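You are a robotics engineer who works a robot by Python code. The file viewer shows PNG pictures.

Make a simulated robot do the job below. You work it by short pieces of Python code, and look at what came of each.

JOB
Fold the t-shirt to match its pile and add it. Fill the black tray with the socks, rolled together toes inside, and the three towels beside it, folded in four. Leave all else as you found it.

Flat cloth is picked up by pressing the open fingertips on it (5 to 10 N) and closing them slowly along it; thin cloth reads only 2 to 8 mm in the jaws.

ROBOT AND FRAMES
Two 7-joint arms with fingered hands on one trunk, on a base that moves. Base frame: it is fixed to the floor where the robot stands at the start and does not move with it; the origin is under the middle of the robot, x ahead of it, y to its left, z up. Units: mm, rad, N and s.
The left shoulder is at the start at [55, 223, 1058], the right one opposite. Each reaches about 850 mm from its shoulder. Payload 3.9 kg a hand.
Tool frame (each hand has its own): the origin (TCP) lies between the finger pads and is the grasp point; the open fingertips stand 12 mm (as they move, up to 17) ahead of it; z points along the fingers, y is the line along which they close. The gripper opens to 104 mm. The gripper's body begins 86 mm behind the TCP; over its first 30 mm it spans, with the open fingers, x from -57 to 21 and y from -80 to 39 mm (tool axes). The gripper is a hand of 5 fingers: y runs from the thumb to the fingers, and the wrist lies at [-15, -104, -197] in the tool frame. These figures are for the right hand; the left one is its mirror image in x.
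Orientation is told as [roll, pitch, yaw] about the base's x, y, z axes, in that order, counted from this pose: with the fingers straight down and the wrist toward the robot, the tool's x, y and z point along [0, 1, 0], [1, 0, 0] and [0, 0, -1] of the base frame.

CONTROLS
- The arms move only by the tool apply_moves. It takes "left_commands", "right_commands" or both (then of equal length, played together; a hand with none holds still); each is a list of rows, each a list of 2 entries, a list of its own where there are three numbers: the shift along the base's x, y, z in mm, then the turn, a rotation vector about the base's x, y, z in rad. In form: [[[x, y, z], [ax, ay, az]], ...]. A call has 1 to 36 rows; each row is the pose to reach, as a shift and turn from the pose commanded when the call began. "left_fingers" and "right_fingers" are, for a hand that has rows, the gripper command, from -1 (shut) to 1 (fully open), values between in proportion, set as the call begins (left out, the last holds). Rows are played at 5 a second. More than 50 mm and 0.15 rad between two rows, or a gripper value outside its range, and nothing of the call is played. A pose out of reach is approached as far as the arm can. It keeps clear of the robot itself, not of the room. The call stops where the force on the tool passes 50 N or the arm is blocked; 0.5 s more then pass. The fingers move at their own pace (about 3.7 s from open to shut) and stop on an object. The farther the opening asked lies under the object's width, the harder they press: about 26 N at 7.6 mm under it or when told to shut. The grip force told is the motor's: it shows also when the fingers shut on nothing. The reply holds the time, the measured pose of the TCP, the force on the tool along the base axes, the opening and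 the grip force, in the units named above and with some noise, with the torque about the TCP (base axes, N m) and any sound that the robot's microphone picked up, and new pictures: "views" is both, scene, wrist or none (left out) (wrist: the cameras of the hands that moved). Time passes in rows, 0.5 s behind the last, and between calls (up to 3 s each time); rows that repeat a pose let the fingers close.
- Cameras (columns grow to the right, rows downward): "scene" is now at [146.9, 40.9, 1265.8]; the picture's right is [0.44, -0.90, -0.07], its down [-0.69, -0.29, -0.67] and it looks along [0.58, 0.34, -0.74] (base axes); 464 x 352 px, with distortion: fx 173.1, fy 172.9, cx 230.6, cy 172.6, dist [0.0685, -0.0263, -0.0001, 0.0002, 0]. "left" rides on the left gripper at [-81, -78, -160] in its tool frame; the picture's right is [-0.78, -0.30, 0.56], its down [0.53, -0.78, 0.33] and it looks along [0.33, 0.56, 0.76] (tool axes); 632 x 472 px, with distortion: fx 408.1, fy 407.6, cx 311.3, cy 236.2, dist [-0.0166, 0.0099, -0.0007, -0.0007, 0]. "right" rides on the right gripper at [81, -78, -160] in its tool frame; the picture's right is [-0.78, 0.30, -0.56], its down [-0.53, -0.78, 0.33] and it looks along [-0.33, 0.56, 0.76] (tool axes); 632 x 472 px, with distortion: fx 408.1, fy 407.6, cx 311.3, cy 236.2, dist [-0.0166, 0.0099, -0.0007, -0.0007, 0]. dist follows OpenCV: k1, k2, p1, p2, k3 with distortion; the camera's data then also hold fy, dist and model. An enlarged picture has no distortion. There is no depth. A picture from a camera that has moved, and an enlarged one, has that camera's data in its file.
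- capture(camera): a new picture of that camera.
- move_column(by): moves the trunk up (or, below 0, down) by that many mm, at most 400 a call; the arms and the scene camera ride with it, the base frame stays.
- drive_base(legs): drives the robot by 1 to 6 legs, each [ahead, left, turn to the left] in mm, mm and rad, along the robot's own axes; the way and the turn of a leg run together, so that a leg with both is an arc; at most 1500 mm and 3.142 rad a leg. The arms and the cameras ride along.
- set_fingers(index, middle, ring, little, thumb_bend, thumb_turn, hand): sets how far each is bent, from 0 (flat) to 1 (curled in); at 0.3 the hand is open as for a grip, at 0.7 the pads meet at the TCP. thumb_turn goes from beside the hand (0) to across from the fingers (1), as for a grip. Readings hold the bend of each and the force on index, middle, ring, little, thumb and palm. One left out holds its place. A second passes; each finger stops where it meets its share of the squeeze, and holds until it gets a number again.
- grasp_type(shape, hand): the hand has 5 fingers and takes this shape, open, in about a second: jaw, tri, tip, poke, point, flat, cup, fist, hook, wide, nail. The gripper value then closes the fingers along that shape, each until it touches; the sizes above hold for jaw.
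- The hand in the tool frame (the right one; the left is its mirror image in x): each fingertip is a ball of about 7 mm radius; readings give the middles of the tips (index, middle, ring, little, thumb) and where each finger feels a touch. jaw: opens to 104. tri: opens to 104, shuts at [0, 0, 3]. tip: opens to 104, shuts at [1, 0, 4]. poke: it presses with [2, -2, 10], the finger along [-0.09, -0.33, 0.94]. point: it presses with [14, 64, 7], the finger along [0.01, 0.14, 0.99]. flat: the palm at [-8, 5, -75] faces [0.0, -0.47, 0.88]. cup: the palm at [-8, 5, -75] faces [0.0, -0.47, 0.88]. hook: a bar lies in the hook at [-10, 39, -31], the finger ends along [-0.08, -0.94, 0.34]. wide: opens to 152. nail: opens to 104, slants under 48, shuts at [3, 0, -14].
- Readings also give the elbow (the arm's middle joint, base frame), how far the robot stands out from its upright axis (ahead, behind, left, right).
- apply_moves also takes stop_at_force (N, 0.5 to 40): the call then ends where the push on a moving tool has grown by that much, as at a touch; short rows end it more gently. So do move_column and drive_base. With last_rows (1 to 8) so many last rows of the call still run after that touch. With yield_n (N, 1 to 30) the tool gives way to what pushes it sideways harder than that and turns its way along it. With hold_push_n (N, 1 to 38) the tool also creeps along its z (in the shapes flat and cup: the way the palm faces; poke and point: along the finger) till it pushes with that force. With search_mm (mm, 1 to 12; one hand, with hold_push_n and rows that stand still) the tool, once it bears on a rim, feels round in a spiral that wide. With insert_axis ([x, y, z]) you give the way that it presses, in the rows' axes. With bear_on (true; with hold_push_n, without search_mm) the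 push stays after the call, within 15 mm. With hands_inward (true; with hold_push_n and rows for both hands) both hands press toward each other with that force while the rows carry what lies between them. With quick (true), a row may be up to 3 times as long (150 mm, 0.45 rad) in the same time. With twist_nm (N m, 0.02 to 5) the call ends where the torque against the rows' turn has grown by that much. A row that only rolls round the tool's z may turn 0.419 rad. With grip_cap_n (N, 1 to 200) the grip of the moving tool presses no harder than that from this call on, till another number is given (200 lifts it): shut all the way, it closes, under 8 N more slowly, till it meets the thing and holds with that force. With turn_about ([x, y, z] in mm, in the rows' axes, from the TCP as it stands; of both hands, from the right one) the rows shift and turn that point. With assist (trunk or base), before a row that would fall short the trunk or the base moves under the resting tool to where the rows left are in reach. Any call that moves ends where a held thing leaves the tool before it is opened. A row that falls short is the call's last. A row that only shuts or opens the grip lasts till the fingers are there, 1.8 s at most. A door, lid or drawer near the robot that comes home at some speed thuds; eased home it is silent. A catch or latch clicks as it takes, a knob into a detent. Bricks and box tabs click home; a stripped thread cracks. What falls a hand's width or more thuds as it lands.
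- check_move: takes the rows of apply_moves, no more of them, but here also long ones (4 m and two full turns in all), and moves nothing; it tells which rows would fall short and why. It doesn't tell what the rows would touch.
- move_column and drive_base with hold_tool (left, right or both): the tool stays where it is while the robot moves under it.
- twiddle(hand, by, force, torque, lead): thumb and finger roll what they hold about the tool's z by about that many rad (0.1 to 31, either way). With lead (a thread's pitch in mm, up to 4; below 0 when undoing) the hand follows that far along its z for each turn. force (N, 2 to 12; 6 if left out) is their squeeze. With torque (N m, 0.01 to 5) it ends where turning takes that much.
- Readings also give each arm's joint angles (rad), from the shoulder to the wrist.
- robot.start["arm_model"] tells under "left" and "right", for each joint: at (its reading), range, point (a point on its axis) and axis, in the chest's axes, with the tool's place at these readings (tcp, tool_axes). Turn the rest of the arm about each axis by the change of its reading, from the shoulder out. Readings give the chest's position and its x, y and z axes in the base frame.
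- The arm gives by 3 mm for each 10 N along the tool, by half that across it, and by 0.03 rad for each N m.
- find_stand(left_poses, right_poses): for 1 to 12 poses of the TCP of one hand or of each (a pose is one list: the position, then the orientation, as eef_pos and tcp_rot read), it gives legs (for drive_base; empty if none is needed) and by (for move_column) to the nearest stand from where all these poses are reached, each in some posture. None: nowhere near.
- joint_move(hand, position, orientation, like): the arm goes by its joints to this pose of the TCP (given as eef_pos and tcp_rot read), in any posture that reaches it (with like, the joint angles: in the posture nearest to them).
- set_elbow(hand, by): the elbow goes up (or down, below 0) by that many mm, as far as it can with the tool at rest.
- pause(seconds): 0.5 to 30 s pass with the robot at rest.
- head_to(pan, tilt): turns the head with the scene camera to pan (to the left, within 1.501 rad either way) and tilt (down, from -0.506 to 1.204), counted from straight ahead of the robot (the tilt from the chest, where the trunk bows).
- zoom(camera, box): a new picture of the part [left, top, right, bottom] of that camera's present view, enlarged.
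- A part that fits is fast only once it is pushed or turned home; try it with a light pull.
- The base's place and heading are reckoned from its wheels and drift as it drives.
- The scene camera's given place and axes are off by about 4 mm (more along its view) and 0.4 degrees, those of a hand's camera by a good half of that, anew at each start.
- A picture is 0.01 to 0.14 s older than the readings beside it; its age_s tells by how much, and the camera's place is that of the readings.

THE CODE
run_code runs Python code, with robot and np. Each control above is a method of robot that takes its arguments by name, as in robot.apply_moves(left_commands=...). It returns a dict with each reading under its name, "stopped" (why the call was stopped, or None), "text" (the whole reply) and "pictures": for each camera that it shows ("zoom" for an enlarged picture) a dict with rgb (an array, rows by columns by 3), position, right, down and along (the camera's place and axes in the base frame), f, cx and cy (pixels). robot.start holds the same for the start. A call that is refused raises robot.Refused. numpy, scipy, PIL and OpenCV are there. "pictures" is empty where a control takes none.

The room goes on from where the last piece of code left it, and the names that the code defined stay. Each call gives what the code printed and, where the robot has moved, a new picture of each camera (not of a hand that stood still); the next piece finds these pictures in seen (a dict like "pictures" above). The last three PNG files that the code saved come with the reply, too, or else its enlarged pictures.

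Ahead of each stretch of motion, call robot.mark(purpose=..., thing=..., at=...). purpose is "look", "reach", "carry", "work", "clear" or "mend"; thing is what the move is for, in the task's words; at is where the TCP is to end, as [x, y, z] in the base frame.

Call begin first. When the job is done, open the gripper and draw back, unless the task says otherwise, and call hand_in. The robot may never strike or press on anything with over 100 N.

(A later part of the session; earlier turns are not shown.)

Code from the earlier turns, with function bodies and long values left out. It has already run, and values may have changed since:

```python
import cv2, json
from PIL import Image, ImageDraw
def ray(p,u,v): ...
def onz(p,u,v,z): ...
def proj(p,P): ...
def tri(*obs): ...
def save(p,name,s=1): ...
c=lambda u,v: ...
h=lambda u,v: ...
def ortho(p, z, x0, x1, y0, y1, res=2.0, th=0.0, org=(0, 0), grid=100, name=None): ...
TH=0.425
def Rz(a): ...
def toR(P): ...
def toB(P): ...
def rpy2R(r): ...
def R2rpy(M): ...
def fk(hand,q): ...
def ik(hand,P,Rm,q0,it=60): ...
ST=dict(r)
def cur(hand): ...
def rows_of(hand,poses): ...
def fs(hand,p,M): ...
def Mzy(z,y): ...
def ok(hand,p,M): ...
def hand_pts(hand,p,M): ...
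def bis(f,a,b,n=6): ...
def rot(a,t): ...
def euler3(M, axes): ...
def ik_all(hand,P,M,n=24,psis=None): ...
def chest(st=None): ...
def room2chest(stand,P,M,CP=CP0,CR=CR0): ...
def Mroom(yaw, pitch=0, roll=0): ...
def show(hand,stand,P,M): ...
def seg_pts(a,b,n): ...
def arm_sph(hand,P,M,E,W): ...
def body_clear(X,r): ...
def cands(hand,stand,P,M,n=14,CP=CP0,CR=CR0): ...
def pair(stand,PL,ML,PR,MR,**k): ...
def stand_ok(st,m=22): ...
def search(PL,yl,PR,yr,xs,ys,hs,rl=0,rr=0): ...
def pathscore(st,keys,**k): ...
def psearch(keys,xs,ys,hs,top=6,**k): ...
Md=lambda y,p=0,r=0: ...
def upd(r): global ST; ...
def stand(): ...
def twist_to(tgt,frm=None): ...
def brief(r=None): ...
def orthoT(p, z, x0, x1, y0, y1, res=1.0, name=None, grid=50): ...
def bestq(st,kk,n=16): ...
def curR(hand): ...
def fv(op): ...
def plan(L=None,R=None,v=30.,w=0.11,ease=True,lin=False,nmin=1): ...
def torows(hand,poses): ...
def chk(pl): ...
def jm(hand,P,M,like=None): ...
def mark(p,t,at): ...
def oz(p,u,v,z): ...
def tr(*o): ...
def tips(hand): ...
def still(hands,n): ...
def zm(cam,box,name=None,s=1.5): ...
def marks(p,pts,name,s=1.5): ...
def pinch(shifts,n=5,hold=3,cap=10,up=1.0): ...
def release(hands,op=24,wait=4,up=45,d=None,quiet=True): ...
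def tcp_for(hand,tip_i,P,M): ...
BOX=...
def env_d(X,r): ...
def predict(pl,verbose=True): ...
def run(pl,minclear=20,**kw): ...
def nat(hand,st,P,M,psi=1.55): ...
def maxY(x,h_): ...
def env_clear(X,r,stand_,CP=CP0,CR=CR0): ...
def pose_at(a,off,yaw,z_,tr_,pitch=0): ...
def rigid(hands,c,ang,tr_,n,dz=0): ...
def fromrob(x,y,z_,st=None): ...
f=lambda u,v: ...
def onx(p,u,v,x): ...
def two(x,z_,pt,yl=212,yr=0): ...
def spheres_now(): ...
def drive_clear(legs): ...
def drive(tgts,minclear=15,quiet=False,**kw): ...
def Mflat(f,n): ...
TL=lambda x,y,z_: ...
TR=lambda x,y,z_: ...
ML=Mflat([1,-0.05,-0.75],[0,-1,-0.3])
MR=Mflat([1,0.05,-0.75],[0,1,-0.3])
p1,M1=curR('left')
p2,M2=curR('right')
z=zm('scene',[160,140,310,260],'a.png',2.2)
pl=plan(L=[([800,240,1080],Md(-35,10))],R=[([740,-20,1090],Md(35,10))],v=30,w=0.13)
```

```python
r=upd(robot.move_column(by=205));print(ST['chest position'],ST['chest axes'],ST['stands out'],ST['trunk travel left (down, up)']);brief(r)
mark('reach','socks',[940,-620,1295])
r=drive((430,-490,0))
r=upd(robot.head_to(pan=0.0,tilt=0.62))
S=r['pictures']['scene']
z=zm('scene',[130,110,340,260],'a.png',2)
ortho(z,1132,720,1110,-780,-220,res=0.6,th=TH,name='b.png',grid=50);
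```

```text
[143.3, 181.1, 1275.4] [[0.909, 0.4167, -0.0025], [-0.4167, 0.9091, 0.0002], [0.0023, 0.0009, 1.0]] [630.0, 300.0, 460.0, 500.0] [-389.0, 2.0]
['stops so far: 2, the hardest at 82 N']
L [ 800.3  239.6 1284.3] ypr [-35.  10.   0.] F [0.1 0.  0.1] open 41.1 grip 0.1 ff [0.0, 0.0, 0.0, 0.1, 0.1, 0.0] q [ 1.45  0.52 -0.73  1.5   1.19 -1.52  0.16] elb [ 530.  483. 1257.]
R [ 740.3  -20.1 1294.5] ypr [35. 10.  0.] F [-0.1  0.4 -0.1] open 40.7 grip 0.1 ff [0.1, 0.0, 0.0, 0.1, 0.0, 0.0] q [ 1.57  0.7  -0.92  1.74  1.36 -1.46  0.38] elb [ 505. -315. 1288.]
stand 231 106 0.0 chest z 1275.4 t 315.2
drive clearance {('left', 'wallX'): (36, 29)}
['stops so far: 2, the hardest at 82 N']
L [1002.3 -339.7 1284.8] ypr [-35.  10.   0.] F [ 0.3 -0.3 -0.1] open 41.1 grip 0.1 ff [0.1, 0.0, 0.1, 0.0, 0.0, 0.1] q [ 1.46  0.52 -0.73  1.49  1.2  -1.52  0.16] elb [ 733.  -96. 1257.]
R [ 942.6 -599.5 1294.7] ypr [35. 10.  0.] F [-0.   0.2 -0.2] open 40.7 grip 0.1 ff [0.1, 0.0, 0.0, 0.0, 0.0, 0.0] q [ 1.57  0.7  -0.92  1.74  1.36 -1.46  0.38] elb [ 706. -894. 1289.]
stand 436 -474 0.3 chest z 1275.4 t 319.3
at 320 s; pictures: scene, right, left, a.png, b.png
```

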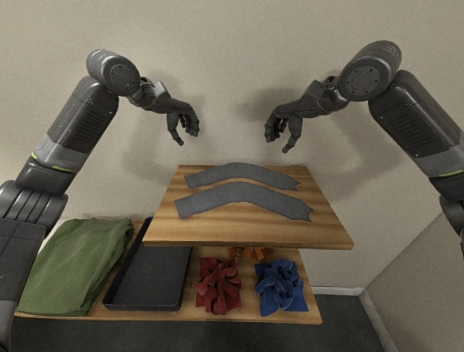

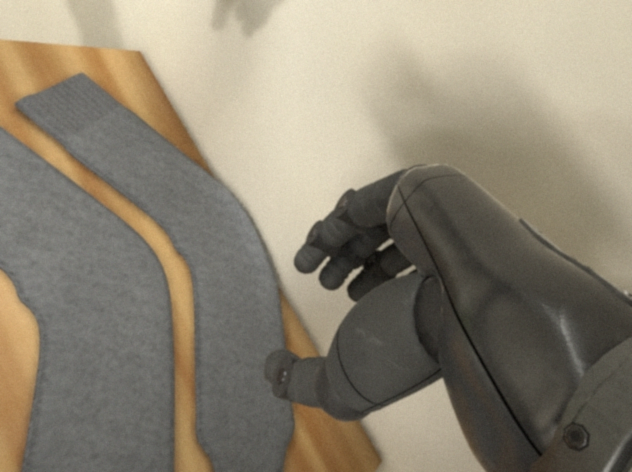

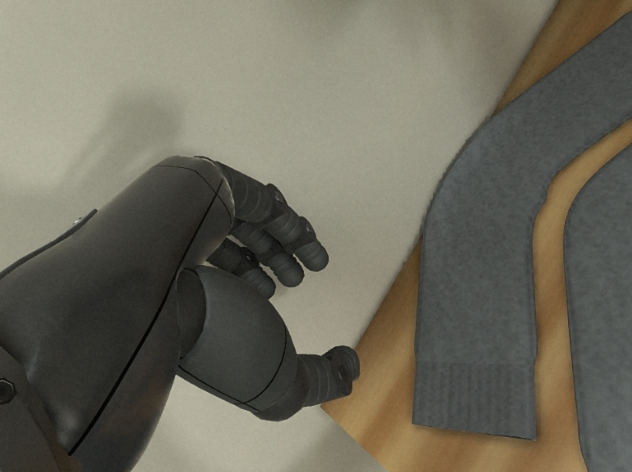

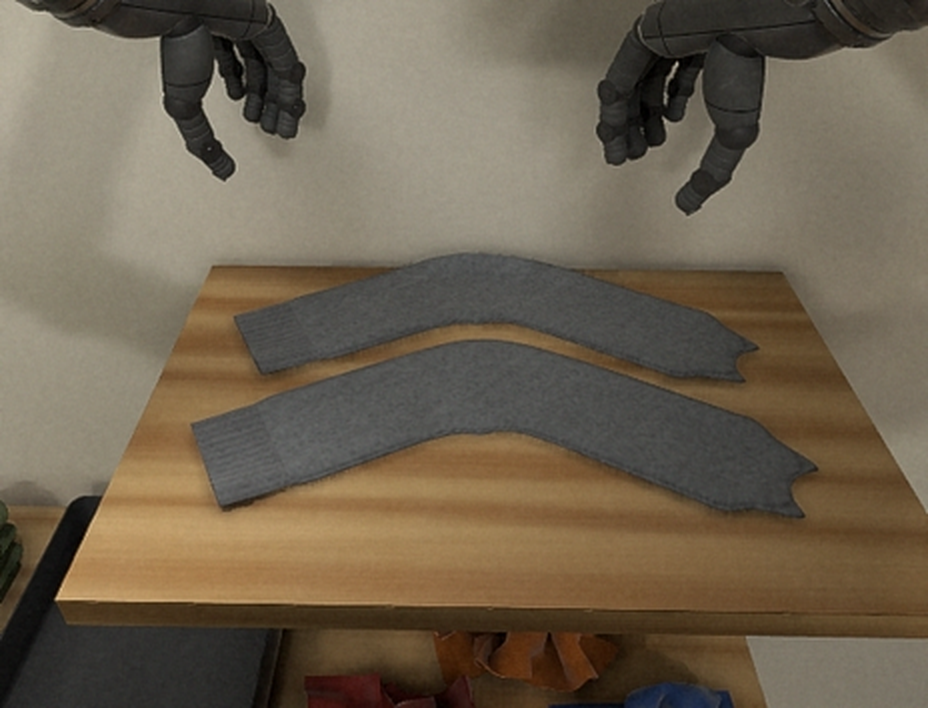

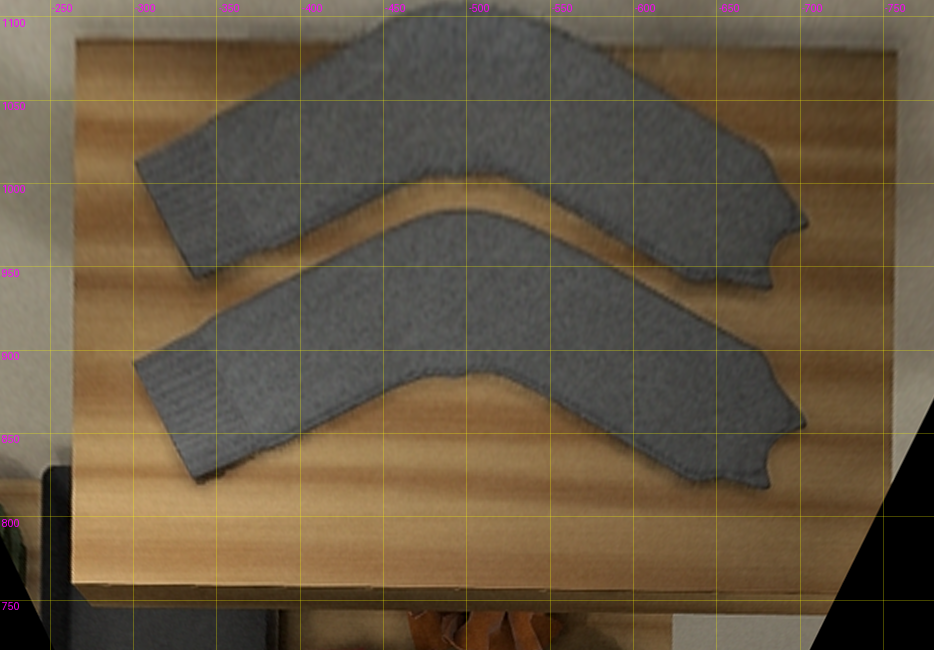

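```python
A,B=seen['left'],seen['right']
print(tr((A,412,423),(B,83,73),(z,235/2,317/2)),tr((A,537,439),(B,15,104),(z,261/2,374/2)),tr((A,320,406),(B,140,51),(z,213/2,266/2)))
CP1=np.array([12.,0.5,1275.4]);CR1=np.eye(3)
s_=stand();print(Rz(-s_[2])@(toR(ST['chest position'])-[s_[0],s_[1],0]))
BOX['upper']=([757,-757,1103],[1085,-263,1130])
ML=Md(-65,1);MR=Md(62,1)
mark('reach','back sock',[984,-348,1175])
pl=plan(L=[([984,-346,1180],ML)],R=[([974,-655,1180],MR)],v=20);print(predict(pl))
r=run(pl,lf=32,rf=32,grip_cap_n=14)
```

```text
(array([1009.6, -302.2, 1131.5]), [1.2, 1.6, 1.4]) (array([ 937.9, -339. , 1134.8]), [0.7, 1.2, 1.3]) (array([1088.8, -265. , 1127.8]), [0.9, 1.9, 1.3])
[ -28.73    1.4  1275.4 ]
pred left {} elbow end [ 733. -106. 1215.] q [ 1.31  0.5  -0.76  1.35  1.44 -1.56 -0.42]
pred right {} elbow end [ 705. -898. 1239.] q [ 1.39  0.71 -0.93  1.43  1.61 -1.45 -0.41]
{'left': {}, 'right': {}}
["left joints allow a turn about the tool's z of: [1.047, -3.142]", "right joints allow a turn about the tool's z of: [3.316, -1.047]", 'stops so far: 2, the hardest at 82 N']
L [ 983.9 -346.2 1180. ] ypr [-65.   1.   0.] F [0.7 0.  0.2] open 31.8 grip 0.0 ff [0.0, 0.0, 0.0, 0.0, 0.0, 0.0] q [ 1.31  0.49 -0.75  1.36  1.43 -1.57 -0.41] elb [ 731. -106. 1214.]
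R [ 973.9 -654.8 1179.5] ypr [62.  1.  0.] F [-0.3  0.3 -0.4] open 31.8 grip 0.0 ff [0.0, 0.0, 0.0, 0.0, 0.1, 0.1] q [ 1.37  0.71 -0.91  1.43  1.61 -1.46 -0.42] elb [ 702. -895. 1237.]
stand 436 -474 0.3 chest z 1275.4 t 322.6
at 323 s; pictures: scene, right, left
```

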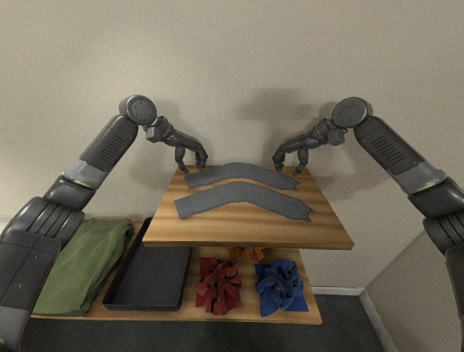

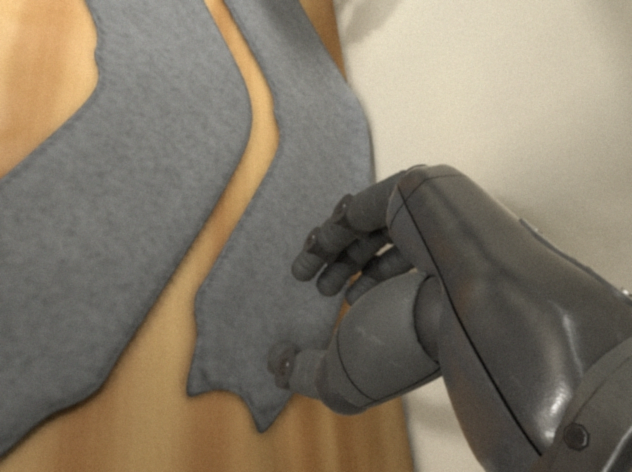

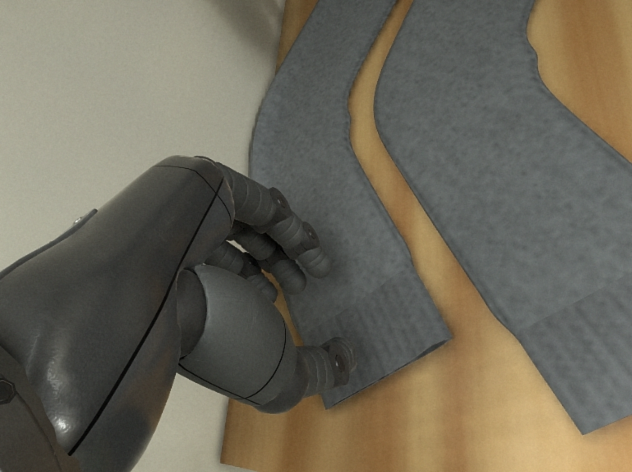

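```python
A,B=seen['left'],seen['right']
c1,c2=oz(A,326,409,1132),oz(A,453,338,1134);f1=oz(A,584,435,1132)
t1,t2,t3=oz(B,188,395,1132),oz(B,261,432,1132),oz(B,232,392,1132)
print(c1,c2,f1,t1,t2,t3)
dl=np.array([0.42,-0.907,0]);dr=np.array([0.47,0.883,0])
PL=(c1+c2)/2+dl*27-4*np.array([.907,.42,0]);PR=t3+dr*25-4*np.array([.883,-.47,0]);PL[2]=PR[2]=1147
print(PL,PR)
mark('reach','back sock',PL)
r=run(plan(L=[(PL,ML)],R=[(PR,MR)],v=9),hold=5,hold_push_n=5,quiet=True)
print(tips('left')[[0,1,4]],tips('right')[[0,1,4]])
mark('carry','back sock',PL+[-121,0,0])
r=pinch({'left':14,'right':14},n=7,hold=3,cap=14)
GL,_=curR('left');GR,_=curR('right')
if not r['stopped']:
    r=run(plan(L=[(GL+[-12,0,40],ML),(GL+[-30,0,120],ML)],R=[(GR+[-12,0,40],MR),(GR+[-30,0,120],MR)],v=18))
    z=zm('scene',[130,110,340,260],'a.png',2)
```

```text
[1008.2 -301.6 1132. ] [ 936.1 -338.4 1134. ] [ 888.  -300.1 1132. ] [ 934.1 -684.4 1132. ] [ 971.5 -705.9 1132. ] [ 956.6 -685.2 1132. ]
[ 979.86 -346.17 1147.  ] [ 964.82 -661.25 1147.  ]
[[ 985.  -369.6 1140.6]
 [ 999.7 -362.7 1139.9]
 [ 971.  -324.7 1140.4]] [[ 971.2 -638.2 1138.6]
 [ 986.  -645.2 1139.4]
 [ 954.  -681.7 1139.4]]
["left joints allow a turn about the tool's z of: [1.047, -3.142]", "right joints allow a turn about the tool's z of: [3.491, -1.222]", 'stops so far: 2, the hardest at 82 N']
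L [ 986.  -359.1 1144.1] ypr [-65.   1.   0.] F [-0.2  0.8  4.2] open 0.0 grip 13.9 ff [0.0, 0.0, 0.0, 0.0, 0.0, 0.1] q [ 1.24  0.48 -0.77  1.37  1.39 -1.5  -0.42] elb [ 729. -111. 1194.]
R [ 971.  -648.7 1143.5] ypr [62.  1. -0.] F [-1.   0.1  4.1] open 0.0 grip 13.6 ff [0.0, 0.1, 0.0, 0.0, 0.0, 0.0] q [ 1.3   0.72 -0.92  1.47  1.57 -1.4  -0.42] elb [ 697. -897. 1218.]
stand 436 -474 0.3 chest z 1275.4 t 328.0
["left joints allow a turn about the tool's z of: [1.047, -2.967]", "right joints allow a turn about the tool's z of: [3.142, -1.047]", 'stops so far: 2, the hardest at 82 N']
L [ 955.8 -358.8 1261.9] ypr [-65.   1.  -1.] F [ 0.7 -0.2  0. ] open 0.0 grip 14.0 ff [0.0, 0.0, 0.1, 0.0, 0.0, 0.0] q [ 1.46  0.45 -0.71  1.37  1.48 -1.7  -0.29] elb [ 743. -118. 1256.]
R [ 941.2 -649.6 1261.3] ypr [62.  1.  0.] F [-0.1  0.5 -0.7] open 0.0 grip 13.8 ff [0.0, 0.0, 0.0, 0.1, 0.0, 0.0] q [ 1.51  0.69 -0.84  1.47  1.65 -1.62 -0.29] elb [ 708. -892. 1273.]
stand 436 -474 0.3 chest z 1275.4 t 330.5
at 332 s; pictures: scene, right, left, a.png
```

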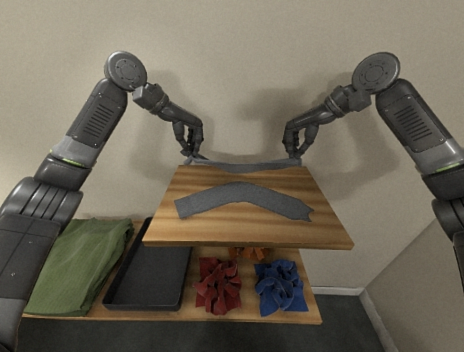

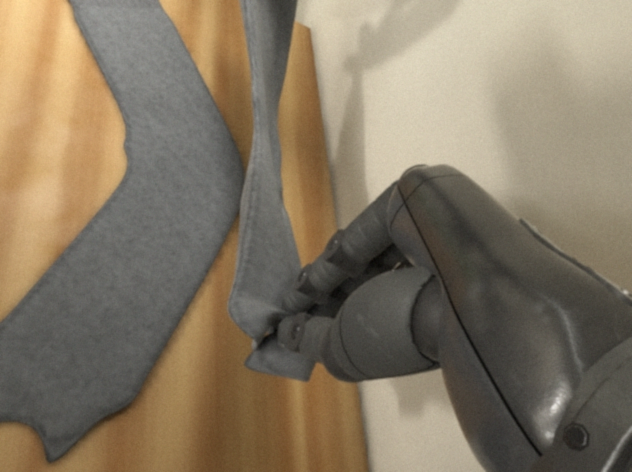

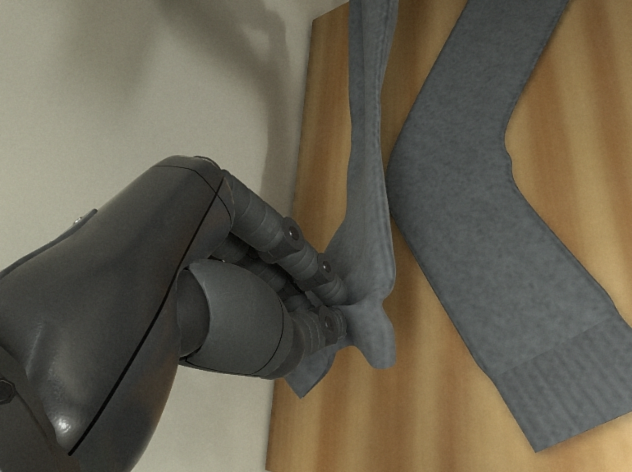

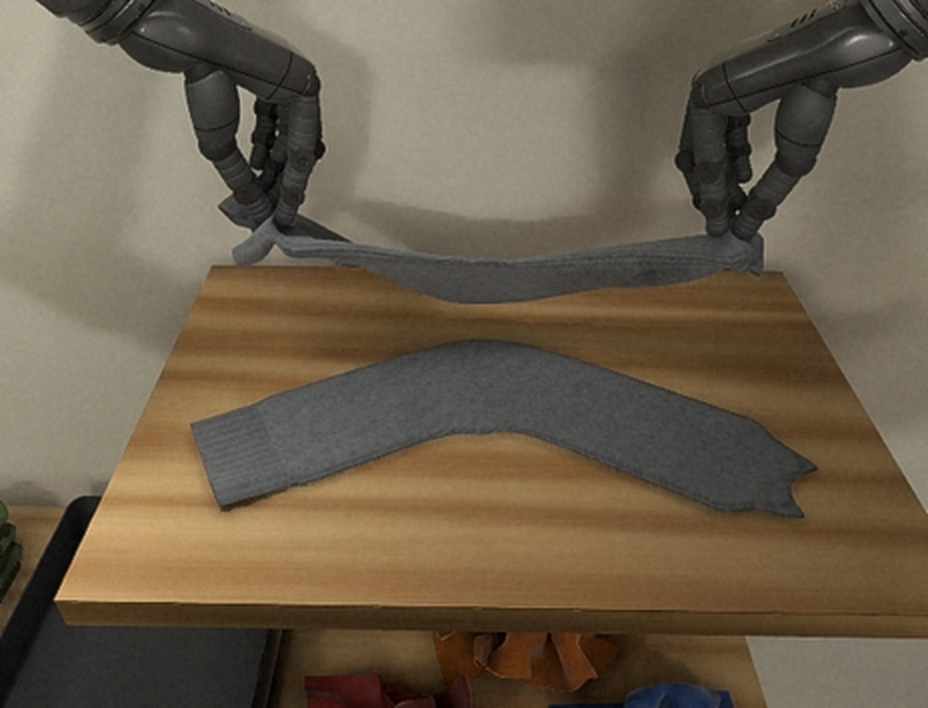

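```python
import inspect
ps=robot.capture(camera='scene')['pictures']['scene']
pl_=robot.capture(camera='left')['pictures']['left']
pr_=robot.capture(camera='right')['pictures']['right']
save(ps,'s.png',2); save(pl_,'l.png',1.3); save(pr_,'r.png',1.3)
print(curR('left')[0],curR('right')[0])
print({k:ST[k] for k in ST if 'force' in k or 'open' in k})
```

```text
[ 955.78 -358.81 1261.9 ] [ 941.2  -649.56 1261.3 ]
{'left_ft_force': [0.7, 0.1, 0.0], 'left_opening': 0.0, 'left_grasp_force': 14.0, 'left_finger forces': [0.0, 0.0, 0.1, 0.0, 0.0, 0.0], 'right_ft_force': [-0.3, 0.4, -0.7], 'right_opening': 0.0, 'right_grasp_force': 13.8, 'right_finger forces': [0.0, 0.0, 0.0, 0.1, 0.0, 0.0], 'left_mean force': [-0.48, 0.22, 4.67], 'right_mean force': [-1.06, -0.42, 4.17]}
at 337 s; pictures: s.png, l.png, r.png
```

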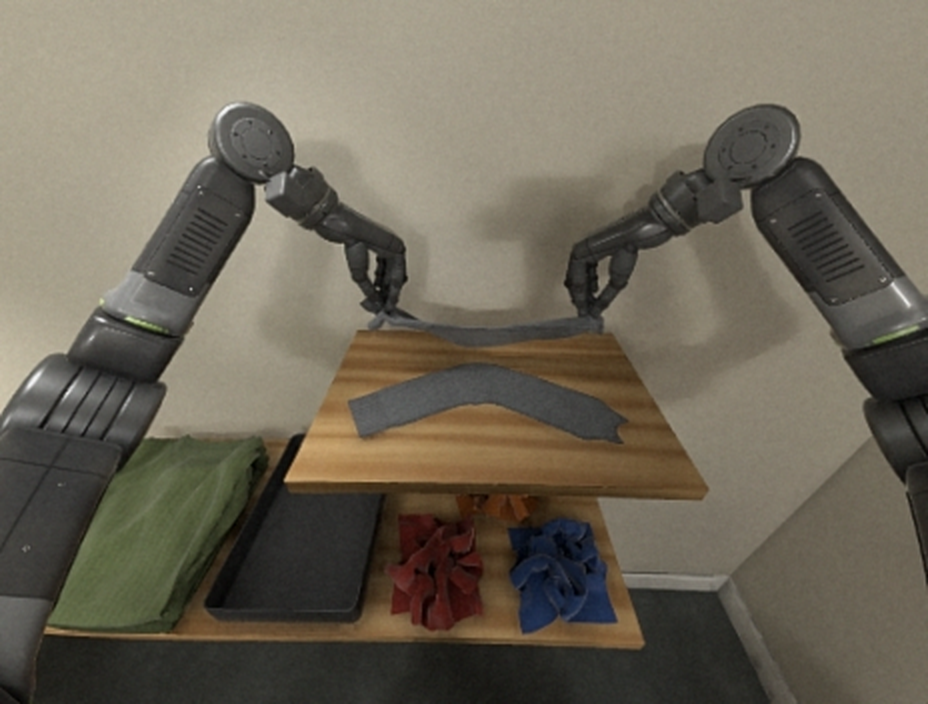

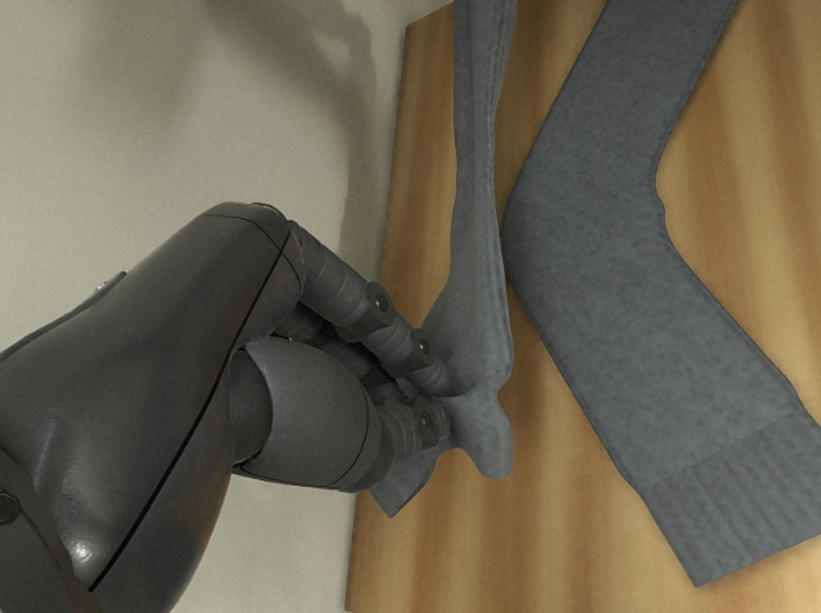

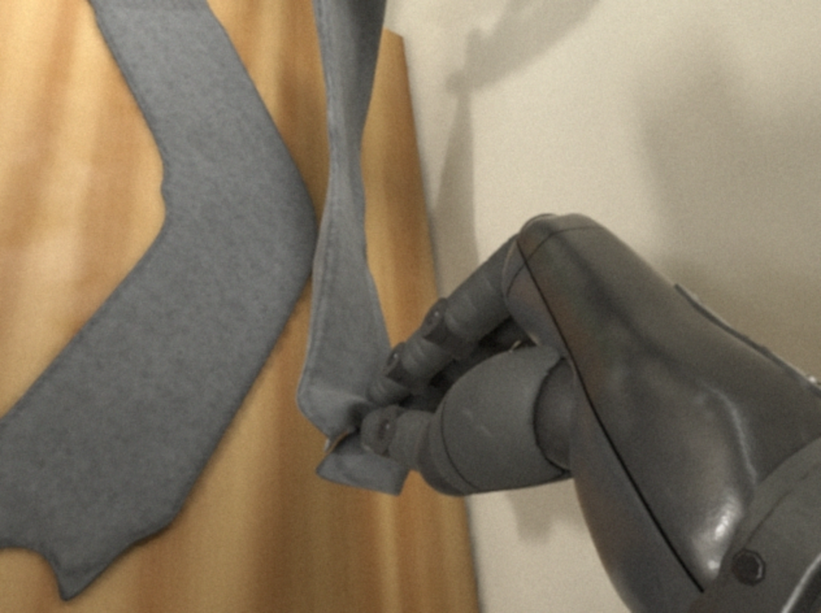

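```python
z1=zm('scene',[165,135,325,235],'z1.png',1.5)
print(toR(ps['position']),toR(pl_['position']),toR(pr_['position']))
z2=zm('left',[260,0,480,240],'z2.png',1.3)
z3=zm('right',[160,0,380,240],'z3.png',1.3)
print(z1['rgb'].shape,z2['rgb'].shape)
```

```text
[ 516.39 -472.56 1502.7 ] [ 851.07 -318.55 1421.2 ] [ 833.16 -681.89 1419.  ]
(354, 464, 3) (472, 632, 3)
at 341 s; pictures: z1.png, z2.png, z3.png
```

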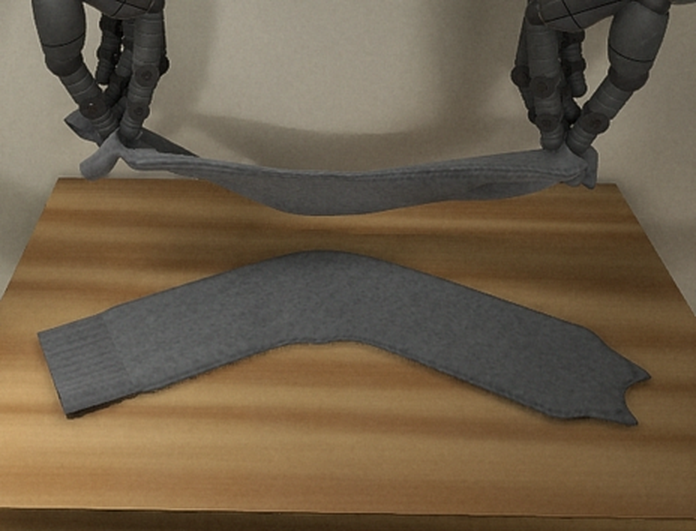

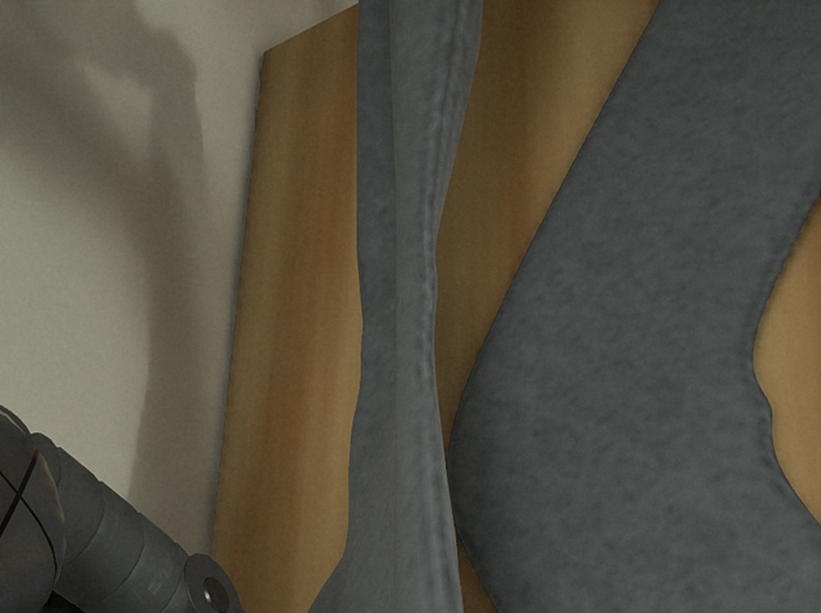

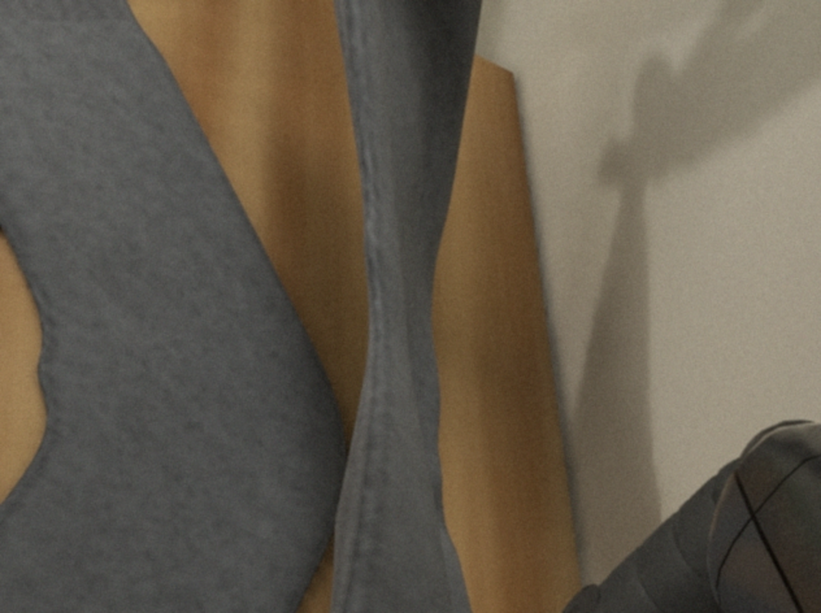

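```python
for X in (930,950,970,990,1010,1030):
    print(X,'heel',toR(onx(z1,325/1.5,214/1.5,X)).round() if False else None) if False else None
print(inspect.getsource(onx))
def ray(p,u,v):
    a=oz(p,u,v,1000); b=oz(p,u,v,1200); return a,b
for nm,(u,v) in dict(heel=(325,214),inst=(335,176)).items():
    a,b=ray(z1,u/1.5,v/1.5)
    for X in (930,950,970,990,1010,1030):
        t=(X-a[0])/(b[0]-a[0]); print(nm,(a+t*(b-a)).round())
print(tr((z1,335/1.5,176/1.5),(z3,370/1.3,300/1.3)))
print(tr((z1,325/1.5,214/1.5),(z3,433/1.3,320/1.3)))
print(tr((z1,325/1.5,214/1.5),(z2,362/1.3,330/1.3)))
print(tr((z1,335/1.5,176/1.5),(z2,434/1.3,300/1.3)))
```

```text
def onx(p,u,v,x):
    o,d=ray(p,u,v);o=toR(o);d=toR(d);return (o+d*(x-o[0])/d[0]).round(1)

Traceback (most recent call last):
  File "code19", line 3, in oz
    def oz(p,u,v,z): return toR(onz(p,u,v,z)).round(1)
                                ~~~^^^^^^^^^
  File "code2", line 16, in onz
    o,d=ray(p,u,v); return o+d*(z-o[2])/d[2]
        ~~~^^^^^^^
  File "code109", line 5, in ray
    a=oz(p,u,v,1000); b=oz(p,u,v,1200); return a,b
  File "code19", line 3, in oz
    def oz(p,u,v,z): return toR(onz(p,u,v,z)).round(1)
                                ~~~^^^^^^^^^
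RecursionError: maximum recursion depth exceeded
at 341 s; pictures: none, as the robot has not moved
```

```python
def ray(p,u,v):
    fy=p.get('fy',p['f'])
    if 'dist' in p and p['dist'] is not None:
        K=np.array([[p['f'],0,p['cx']],[0,fy,p['cy']],[0,0,1.]])
        x,y=cv2.undistortPointsIter(np.array([[[u,v]]],float),K,np.array(p['dist'],float),None,None,(3,50,1e-9))[0,0]
    else:
        x=(u-p['cx'])/p['f']; y=(v-p['cy'])/fy
    d=np.array(p['right'])*x+np.array(p['down'])*y+np.array(p['along'])
    return np.array(p['position'],float), d/np.linalg.norm(d)
print('inst',tr((z1,335/1.5,176/1.5),(z3,370/1.3,300/1.3)),tr((z1,335/1.5,176/1.5),(z2,434/1.3,300/1.3)))
print('heel',tr((z1,325/1.5,214/1.5),(z3,433/1.3,320/1.3)),tr((z1,325/1.5,214/1.5),(z2,362/1.3,330/1.3)))
for X in (930,960,990,1020): print(onx(z1,325/1.5,214/1.5,X),onx(z1,335/1.5,176/1.5,X))
a=ortho(pl_,1133,780,1090,-740,-270,res=0.7,th=TH,grid=50)
b=ortho(pr_,1133,780,1090,-740,-270,res=0.7,th=TH,grid=50)
Image.fromarray(np.vstack([a,b])).save('o.png')
```

```text
inst (array([ 949.1, -504.5, 1219.2]), [3.8, 3.8]) (array([ 948.7, -500.4, 1219.9]), [3.7, 3.7])
heel (array([ 974.6, -492.8, 1186.3]), [11.7, 11.7]) (array([ 971.7, -504.5, 1190.2]), [13.9, 13.9])
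[ 930.  -495.6 1205.4] [ 930.  -501.1 1235.5]
[ 960.  -497.2 1183.8] [ 960.  -503.2 1216.1]
[ 990.  -498.9 1162.2] [ 990.  -505.3 1196.7]
[1020.  -500.6 1140.7] [1020.  -507.4 1177.4]
at 341 s; pictures: o.png
```

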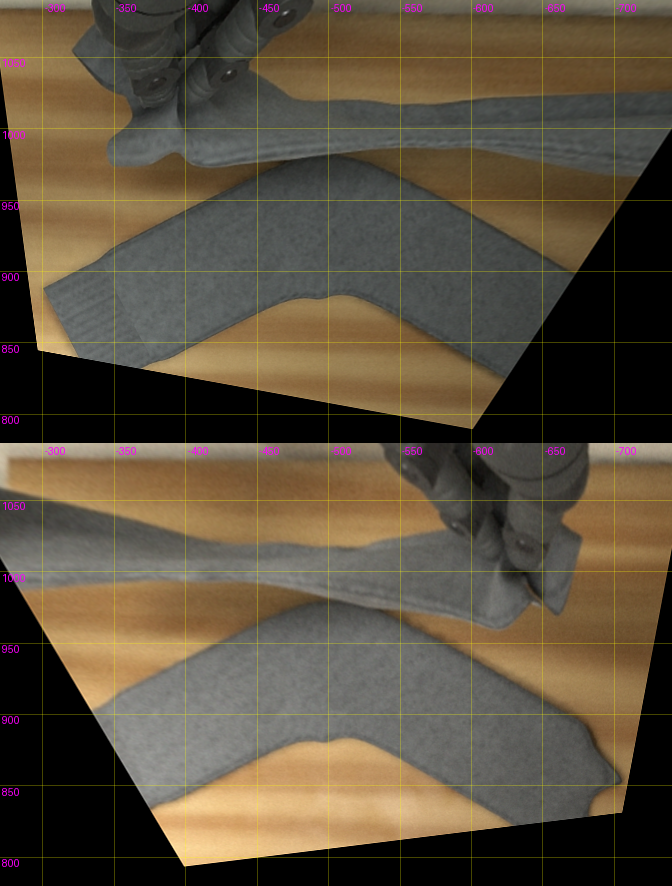

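```python
mark('carry','back sock onto the front sock',(850,-648,1149))
wl=[];wr=[]
for cx,cz in ((929,1243),(897,1220),(874,1190)):
    wl.append(((cx+7.5,-358.5,cz),ML)); wr.append(((cx-7.5,-649,cz),MR))
pl=plan(L=wl,R=wr,v=16)
r=run(pl)
```

```text
["left joints allow a turn about the tool's z of: [2.618, -3.491]", "right joints allow a turn about the tool's z of: [3.491, -2.618]", 'stops so far: 2, the hardest at 82 N']
L [ 881.1 -358.9 1189.4] ypr [-65.   1.  -0.] F [ 0.5 -0.2  0.4] open 0.0 grip 13.6 ff [0.1, 0.1, 0.0, 0.1, 0.0, 0.0] q [ 1.21  0.62 -0.69  1.82  1.48 -1.61 -0.1 ] elb [ 704.  -69. 1194.]
R [ 867.  -648.4 1189.9] ypr [62.  1.  0.] F [ 0.2  0.1 -0.4] open 0.0 grip 13.7 ff [0.1, 0.0, 0.0, 0.0, 0.1, 0.0] q [ 1.31  0.92 -0.85  1.89  1.67 -1.44 -0.14] elb [ 653. -945. 1232.]
stand 436 -474 0.3 chest z 1274.6 t 343.2
at 344 s; pictures: scene, right, left
```

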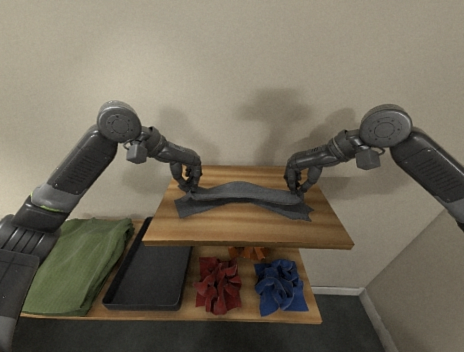

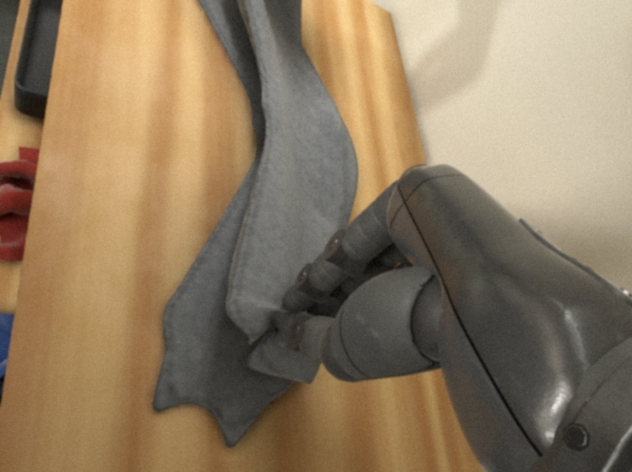

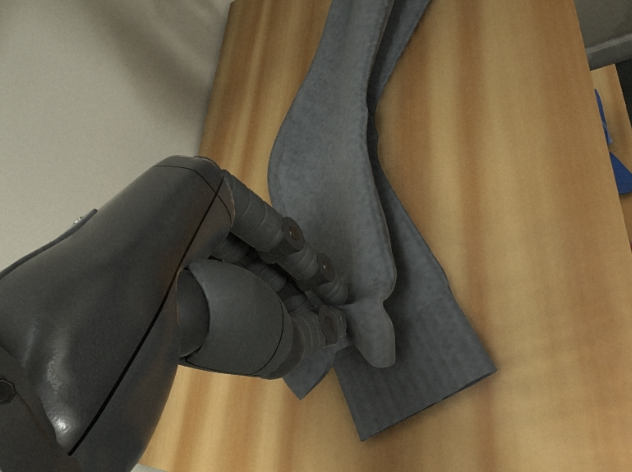

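```python
def two(z,x0,x1,y0,y1,res=0.7,grid=50,name='o.png',P=None,cams=('left','right'),horiz=False):
    P=P or seen
    ims=[ortho(P[c],z,x0,x1,y0,y1,res=res,th=TH,grid=grid) for c in cams if c in P]
    Image.fromarray(np.hstack(ims) if horiz else np.vstack(ims)).save(name)
two(1140,770,1060,-740,-270)
z1=zm('scene',[165,150,325,250],'z1.png',1.8)
```

```text
at 348 s; pictures: o.png, z1.png
```

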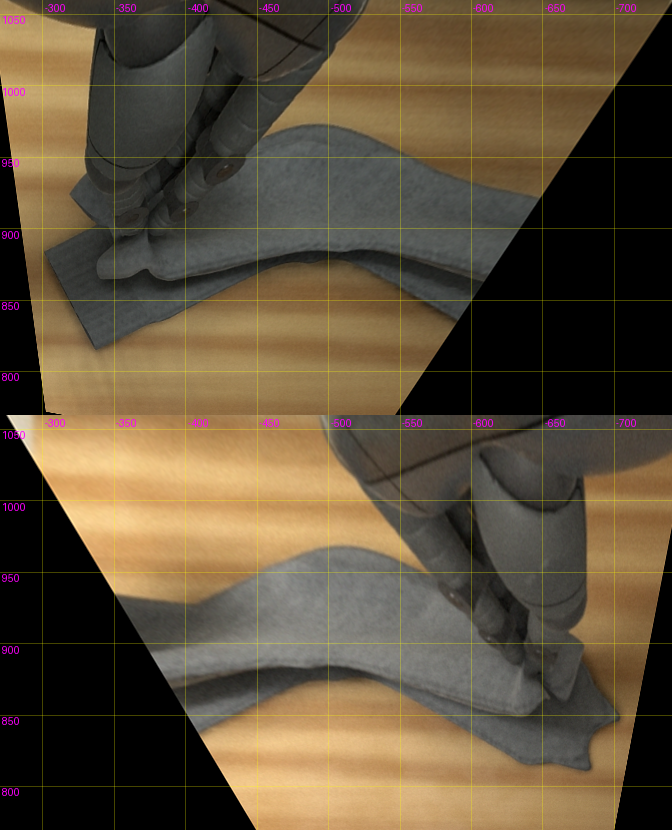

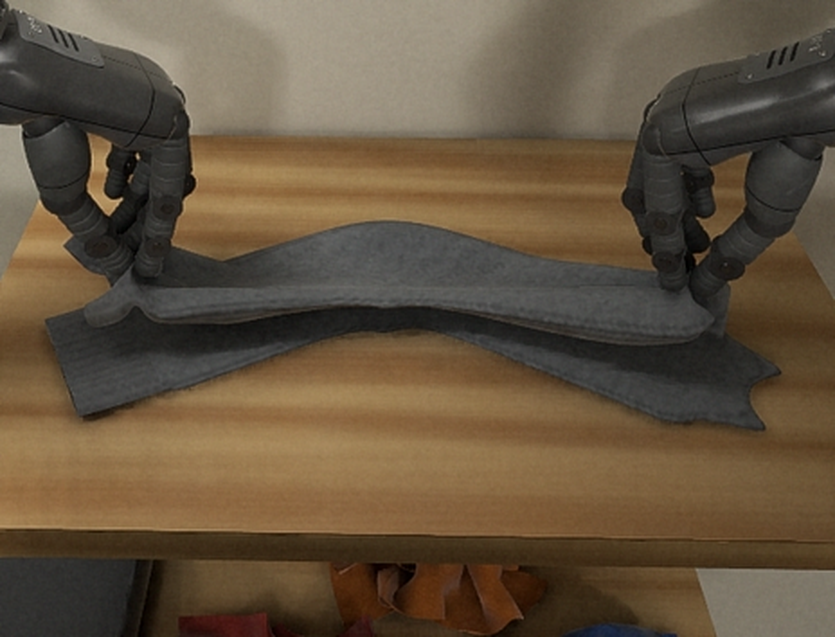

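```python
PL=np.array([864,-357,1150.]);PR=np.array([849,-649,1149.5])
r=run(plan(L=[((869,-357.5,1168),ML),(PL,ML)],R=[((854,-649,1168),MR),(PR,MR)],v=14),quiet=True)
mark('clear','back sock',PR+[-8,-15,40])
def unpinch(shifts,op=34,n=5,up=40,d=None):
    pl={}
    for k,s in shifts.items():
        p,M=curR(k); y=M[:,1].copy(); y[2]=0; y/=np.linalg.norm(y); dd=np.array(d[k] if d else [0,0,0.],float)
        pl[k]=[(p+y*s*(i+1)/n,M) for i in range(n)]+[(p+y*s+dd*f+[0,0,up*f],M) for f in (0.15,0.5,1)]
    return run(pl,lf=op if 'left' in pl else None,rf=op if 'right' in pl else None)
r=unpinch({'left':-15,'right':-15},op=36,n=6,up=40)
```

```text
["left joints allow a turn about the tool's z of: [2.793, -3.491]", "right joints allow a turn about the tool's z of: [3.316, -2.793]", 'stops so far: 2, the hardest at 82 N']
L [ 857.6 -343.9 1190.8] ypr [-65.   1.  -0.] F [ 0.1 -0.2 -0.2] open 35.9 grip 0.1 ff [0.1, 0.0, 0.0, 0.0, 0.1, 0.0] q [ 1.18  0.69 -0.65  1.91  1.52 -1.62 -0.08] elb [ 690.  -50. 1191.]
R [ 842.  -663.1 1189.2] ypr [62.  1. -0.] F [-0.   0.2 -0.7] open 36.3 grip 0.2 ff [0.0, 0.0, 0.0, 0.0, 0.0, 0.0] q [ 1.27  1.   -0.81  1.98  1.71 -1.44 -0.13] elb [ 632. -962. 1232.]
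stand 436 -474 0.3 chest z 1274.6 t 355.7
at 356 s; pictures: scene, right, left
```

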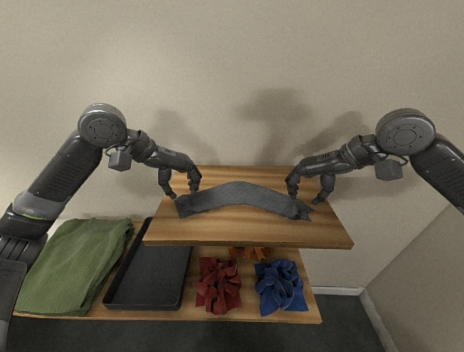

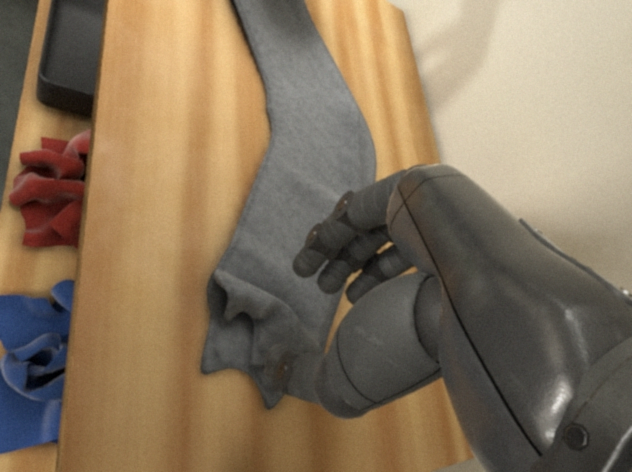

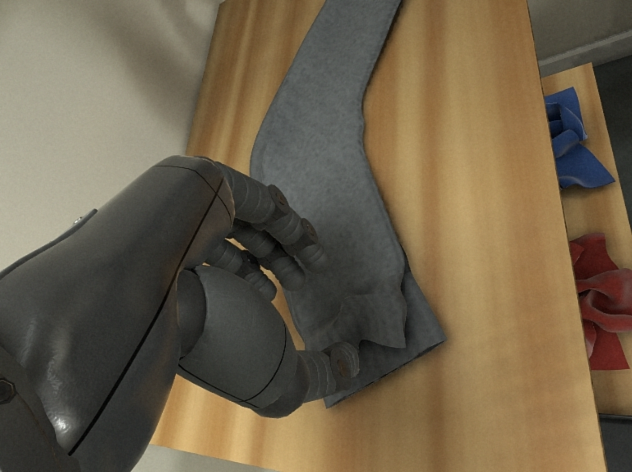

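```python
z1=zm('scene',[165,150,325,250],'z1.png',1.8)
z2=zm('right',[170,240,390,420],'z2.png',1.3)
z3=zm('left',[260,240,480,420],'z3.png',1.3)
```

```text
at 356 s; pictures: z1.png, z2.png, z3.png
```

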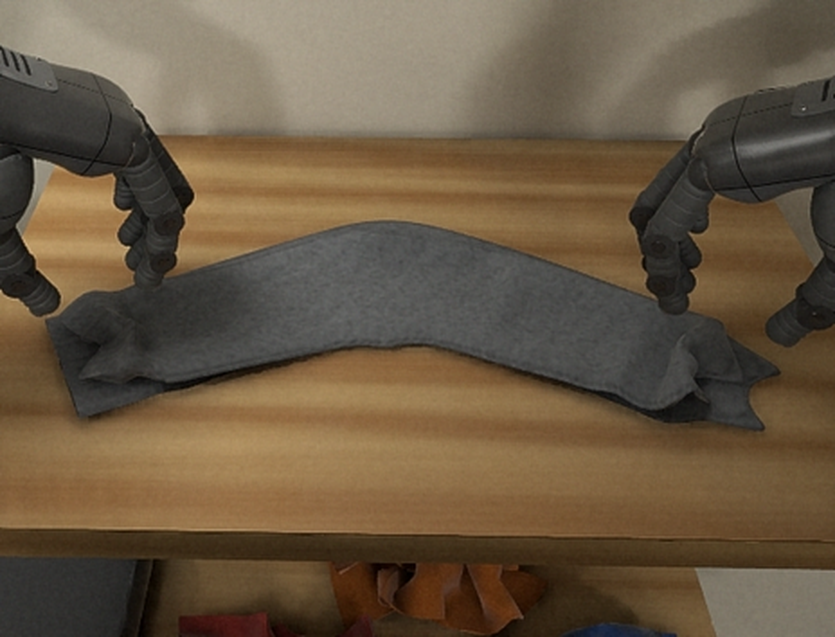

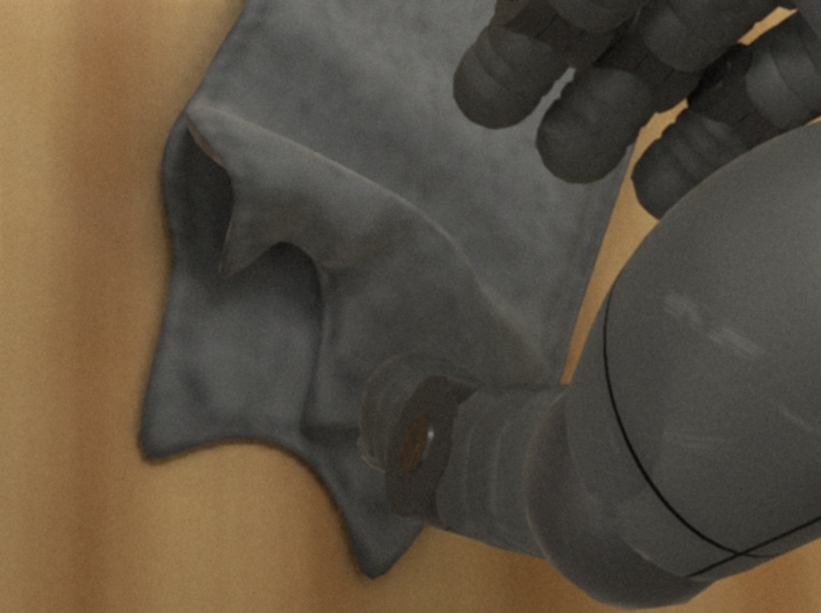

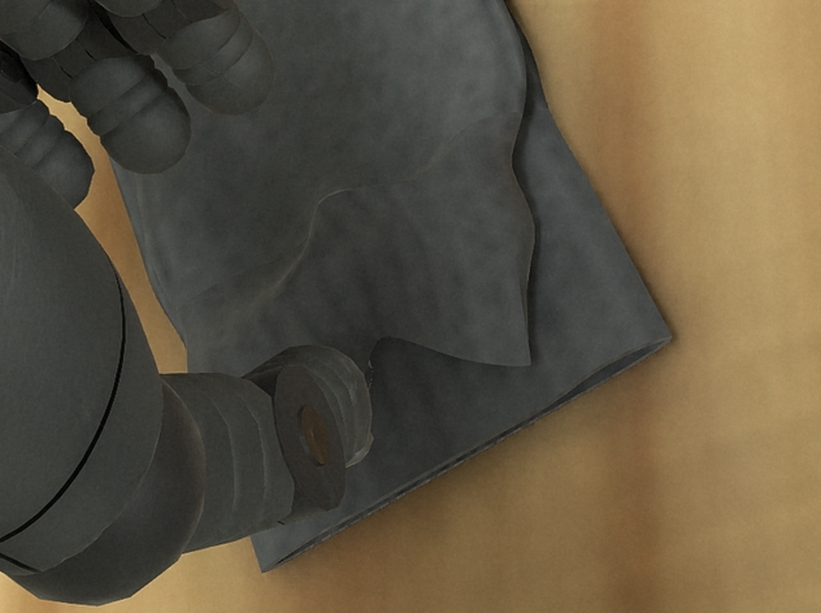

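```python
a=ortho(seen['right'],1134,770,1010,-740,-480,res=0.35,th=TH,grid=25,name='o.png')
print('toe tips',oz(z2,148/1.3,458/1.3,1133),oz(z2,372/1.3,576/1.3,1133),'notch',oz(z2,280/1.3,448/1.3,1133))
print('top tip',tr((z1,709/1.8,400/1.8),(z2,222/1.3,275/1.3)),'hump edge',tr((z1,655/1.8,408/1.8),(z2,190/1.3,115/1.3)),'peak',tr((z1,686/1.8,335/1.8),(z2,400/1.3,200/1.3)))
print('low tips',tr((z1,764/1.8,430/1.8),(z2,148/1.3,458/1.3)),tr((z1,780/1.8,374/1.8),(z2,372/1.3,576/1.3)))
print(ST['right_fingertips'])
def reach(hand,P,M):
    q=robot.check_move(**{hand+'_commands':torows(hand,[(np.array(P,float),M)])})
    t=[l for l in q['text'].split('\n') if 'fingertips' not in l]
    return t
for P in ((845,-683,1144),(890,-590,1165),(930,-510,1175)):
    for pt in (35,20,0,-20,-40):
        t=reach('right',P,Md(62,pt)); print(P,pt,[l[:110] for l in t if 'short' in l or 'reach' in l][:1])
```

```text
toe tips [ 813.1 -683.8 1133. ] [ 850.  -704.7 1133. ] notch [ 834.9 -683.9 1133. ]
top tip (array([ 825.5, -656.1, 1139.8]), [2.5, 2.5]) hump edge (array([ 822.6, -628.8, 1136.5]), [2.8, 2.8]) peak (array([ 849. , -647.5, 1159.9]), [3.9, 3.9])
low tips (array([ 815.8, -682.6, 1129.9]), [1.7, 1.7]) (array([ 852.8, -704.1, 1130.5]), [1.4, 1.4])
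[[6.8, 25.0, 3.8], [-11.2, 25.1, 4.1], [-28.0, 26.2, -0.6], [-42.8, 26.5, -12.5], [0.4, -25.6, 4.1]]
(845, -683, 1144) 35 ['every row is in reach']
(845, -683, 1144) 20 ['every row is in reach']
(845, -683, 1144) 0 ['every row is in reach']
(845, -683, 1144) -20 ['every row is in reach']
(845, -683, 1144) -40 ['every row is in reach']
(890, -590, 1165) 35 ['every row is in reach']
(890, -590, 1165) 20 ['every row is in reach']
(890, -590, 1165) 0 ['every row is in reach']
(890, -590, 1165) -20 ['every row is in reach']
(890, -590, 1165) -40 ['every row is in reach']
(930, -510, 1175) 35 ['every row is in reach']
(930, -510, 1175) 20 ['every row is in reach']
(930, -510, 1175) 0 ['every row is in reach']
(930, -510, 1175) -20 ['every row is in reach']
(930, -510, 1175) -40 ['every row is in reach']
at 356 s; pictures: scene, o.png
```

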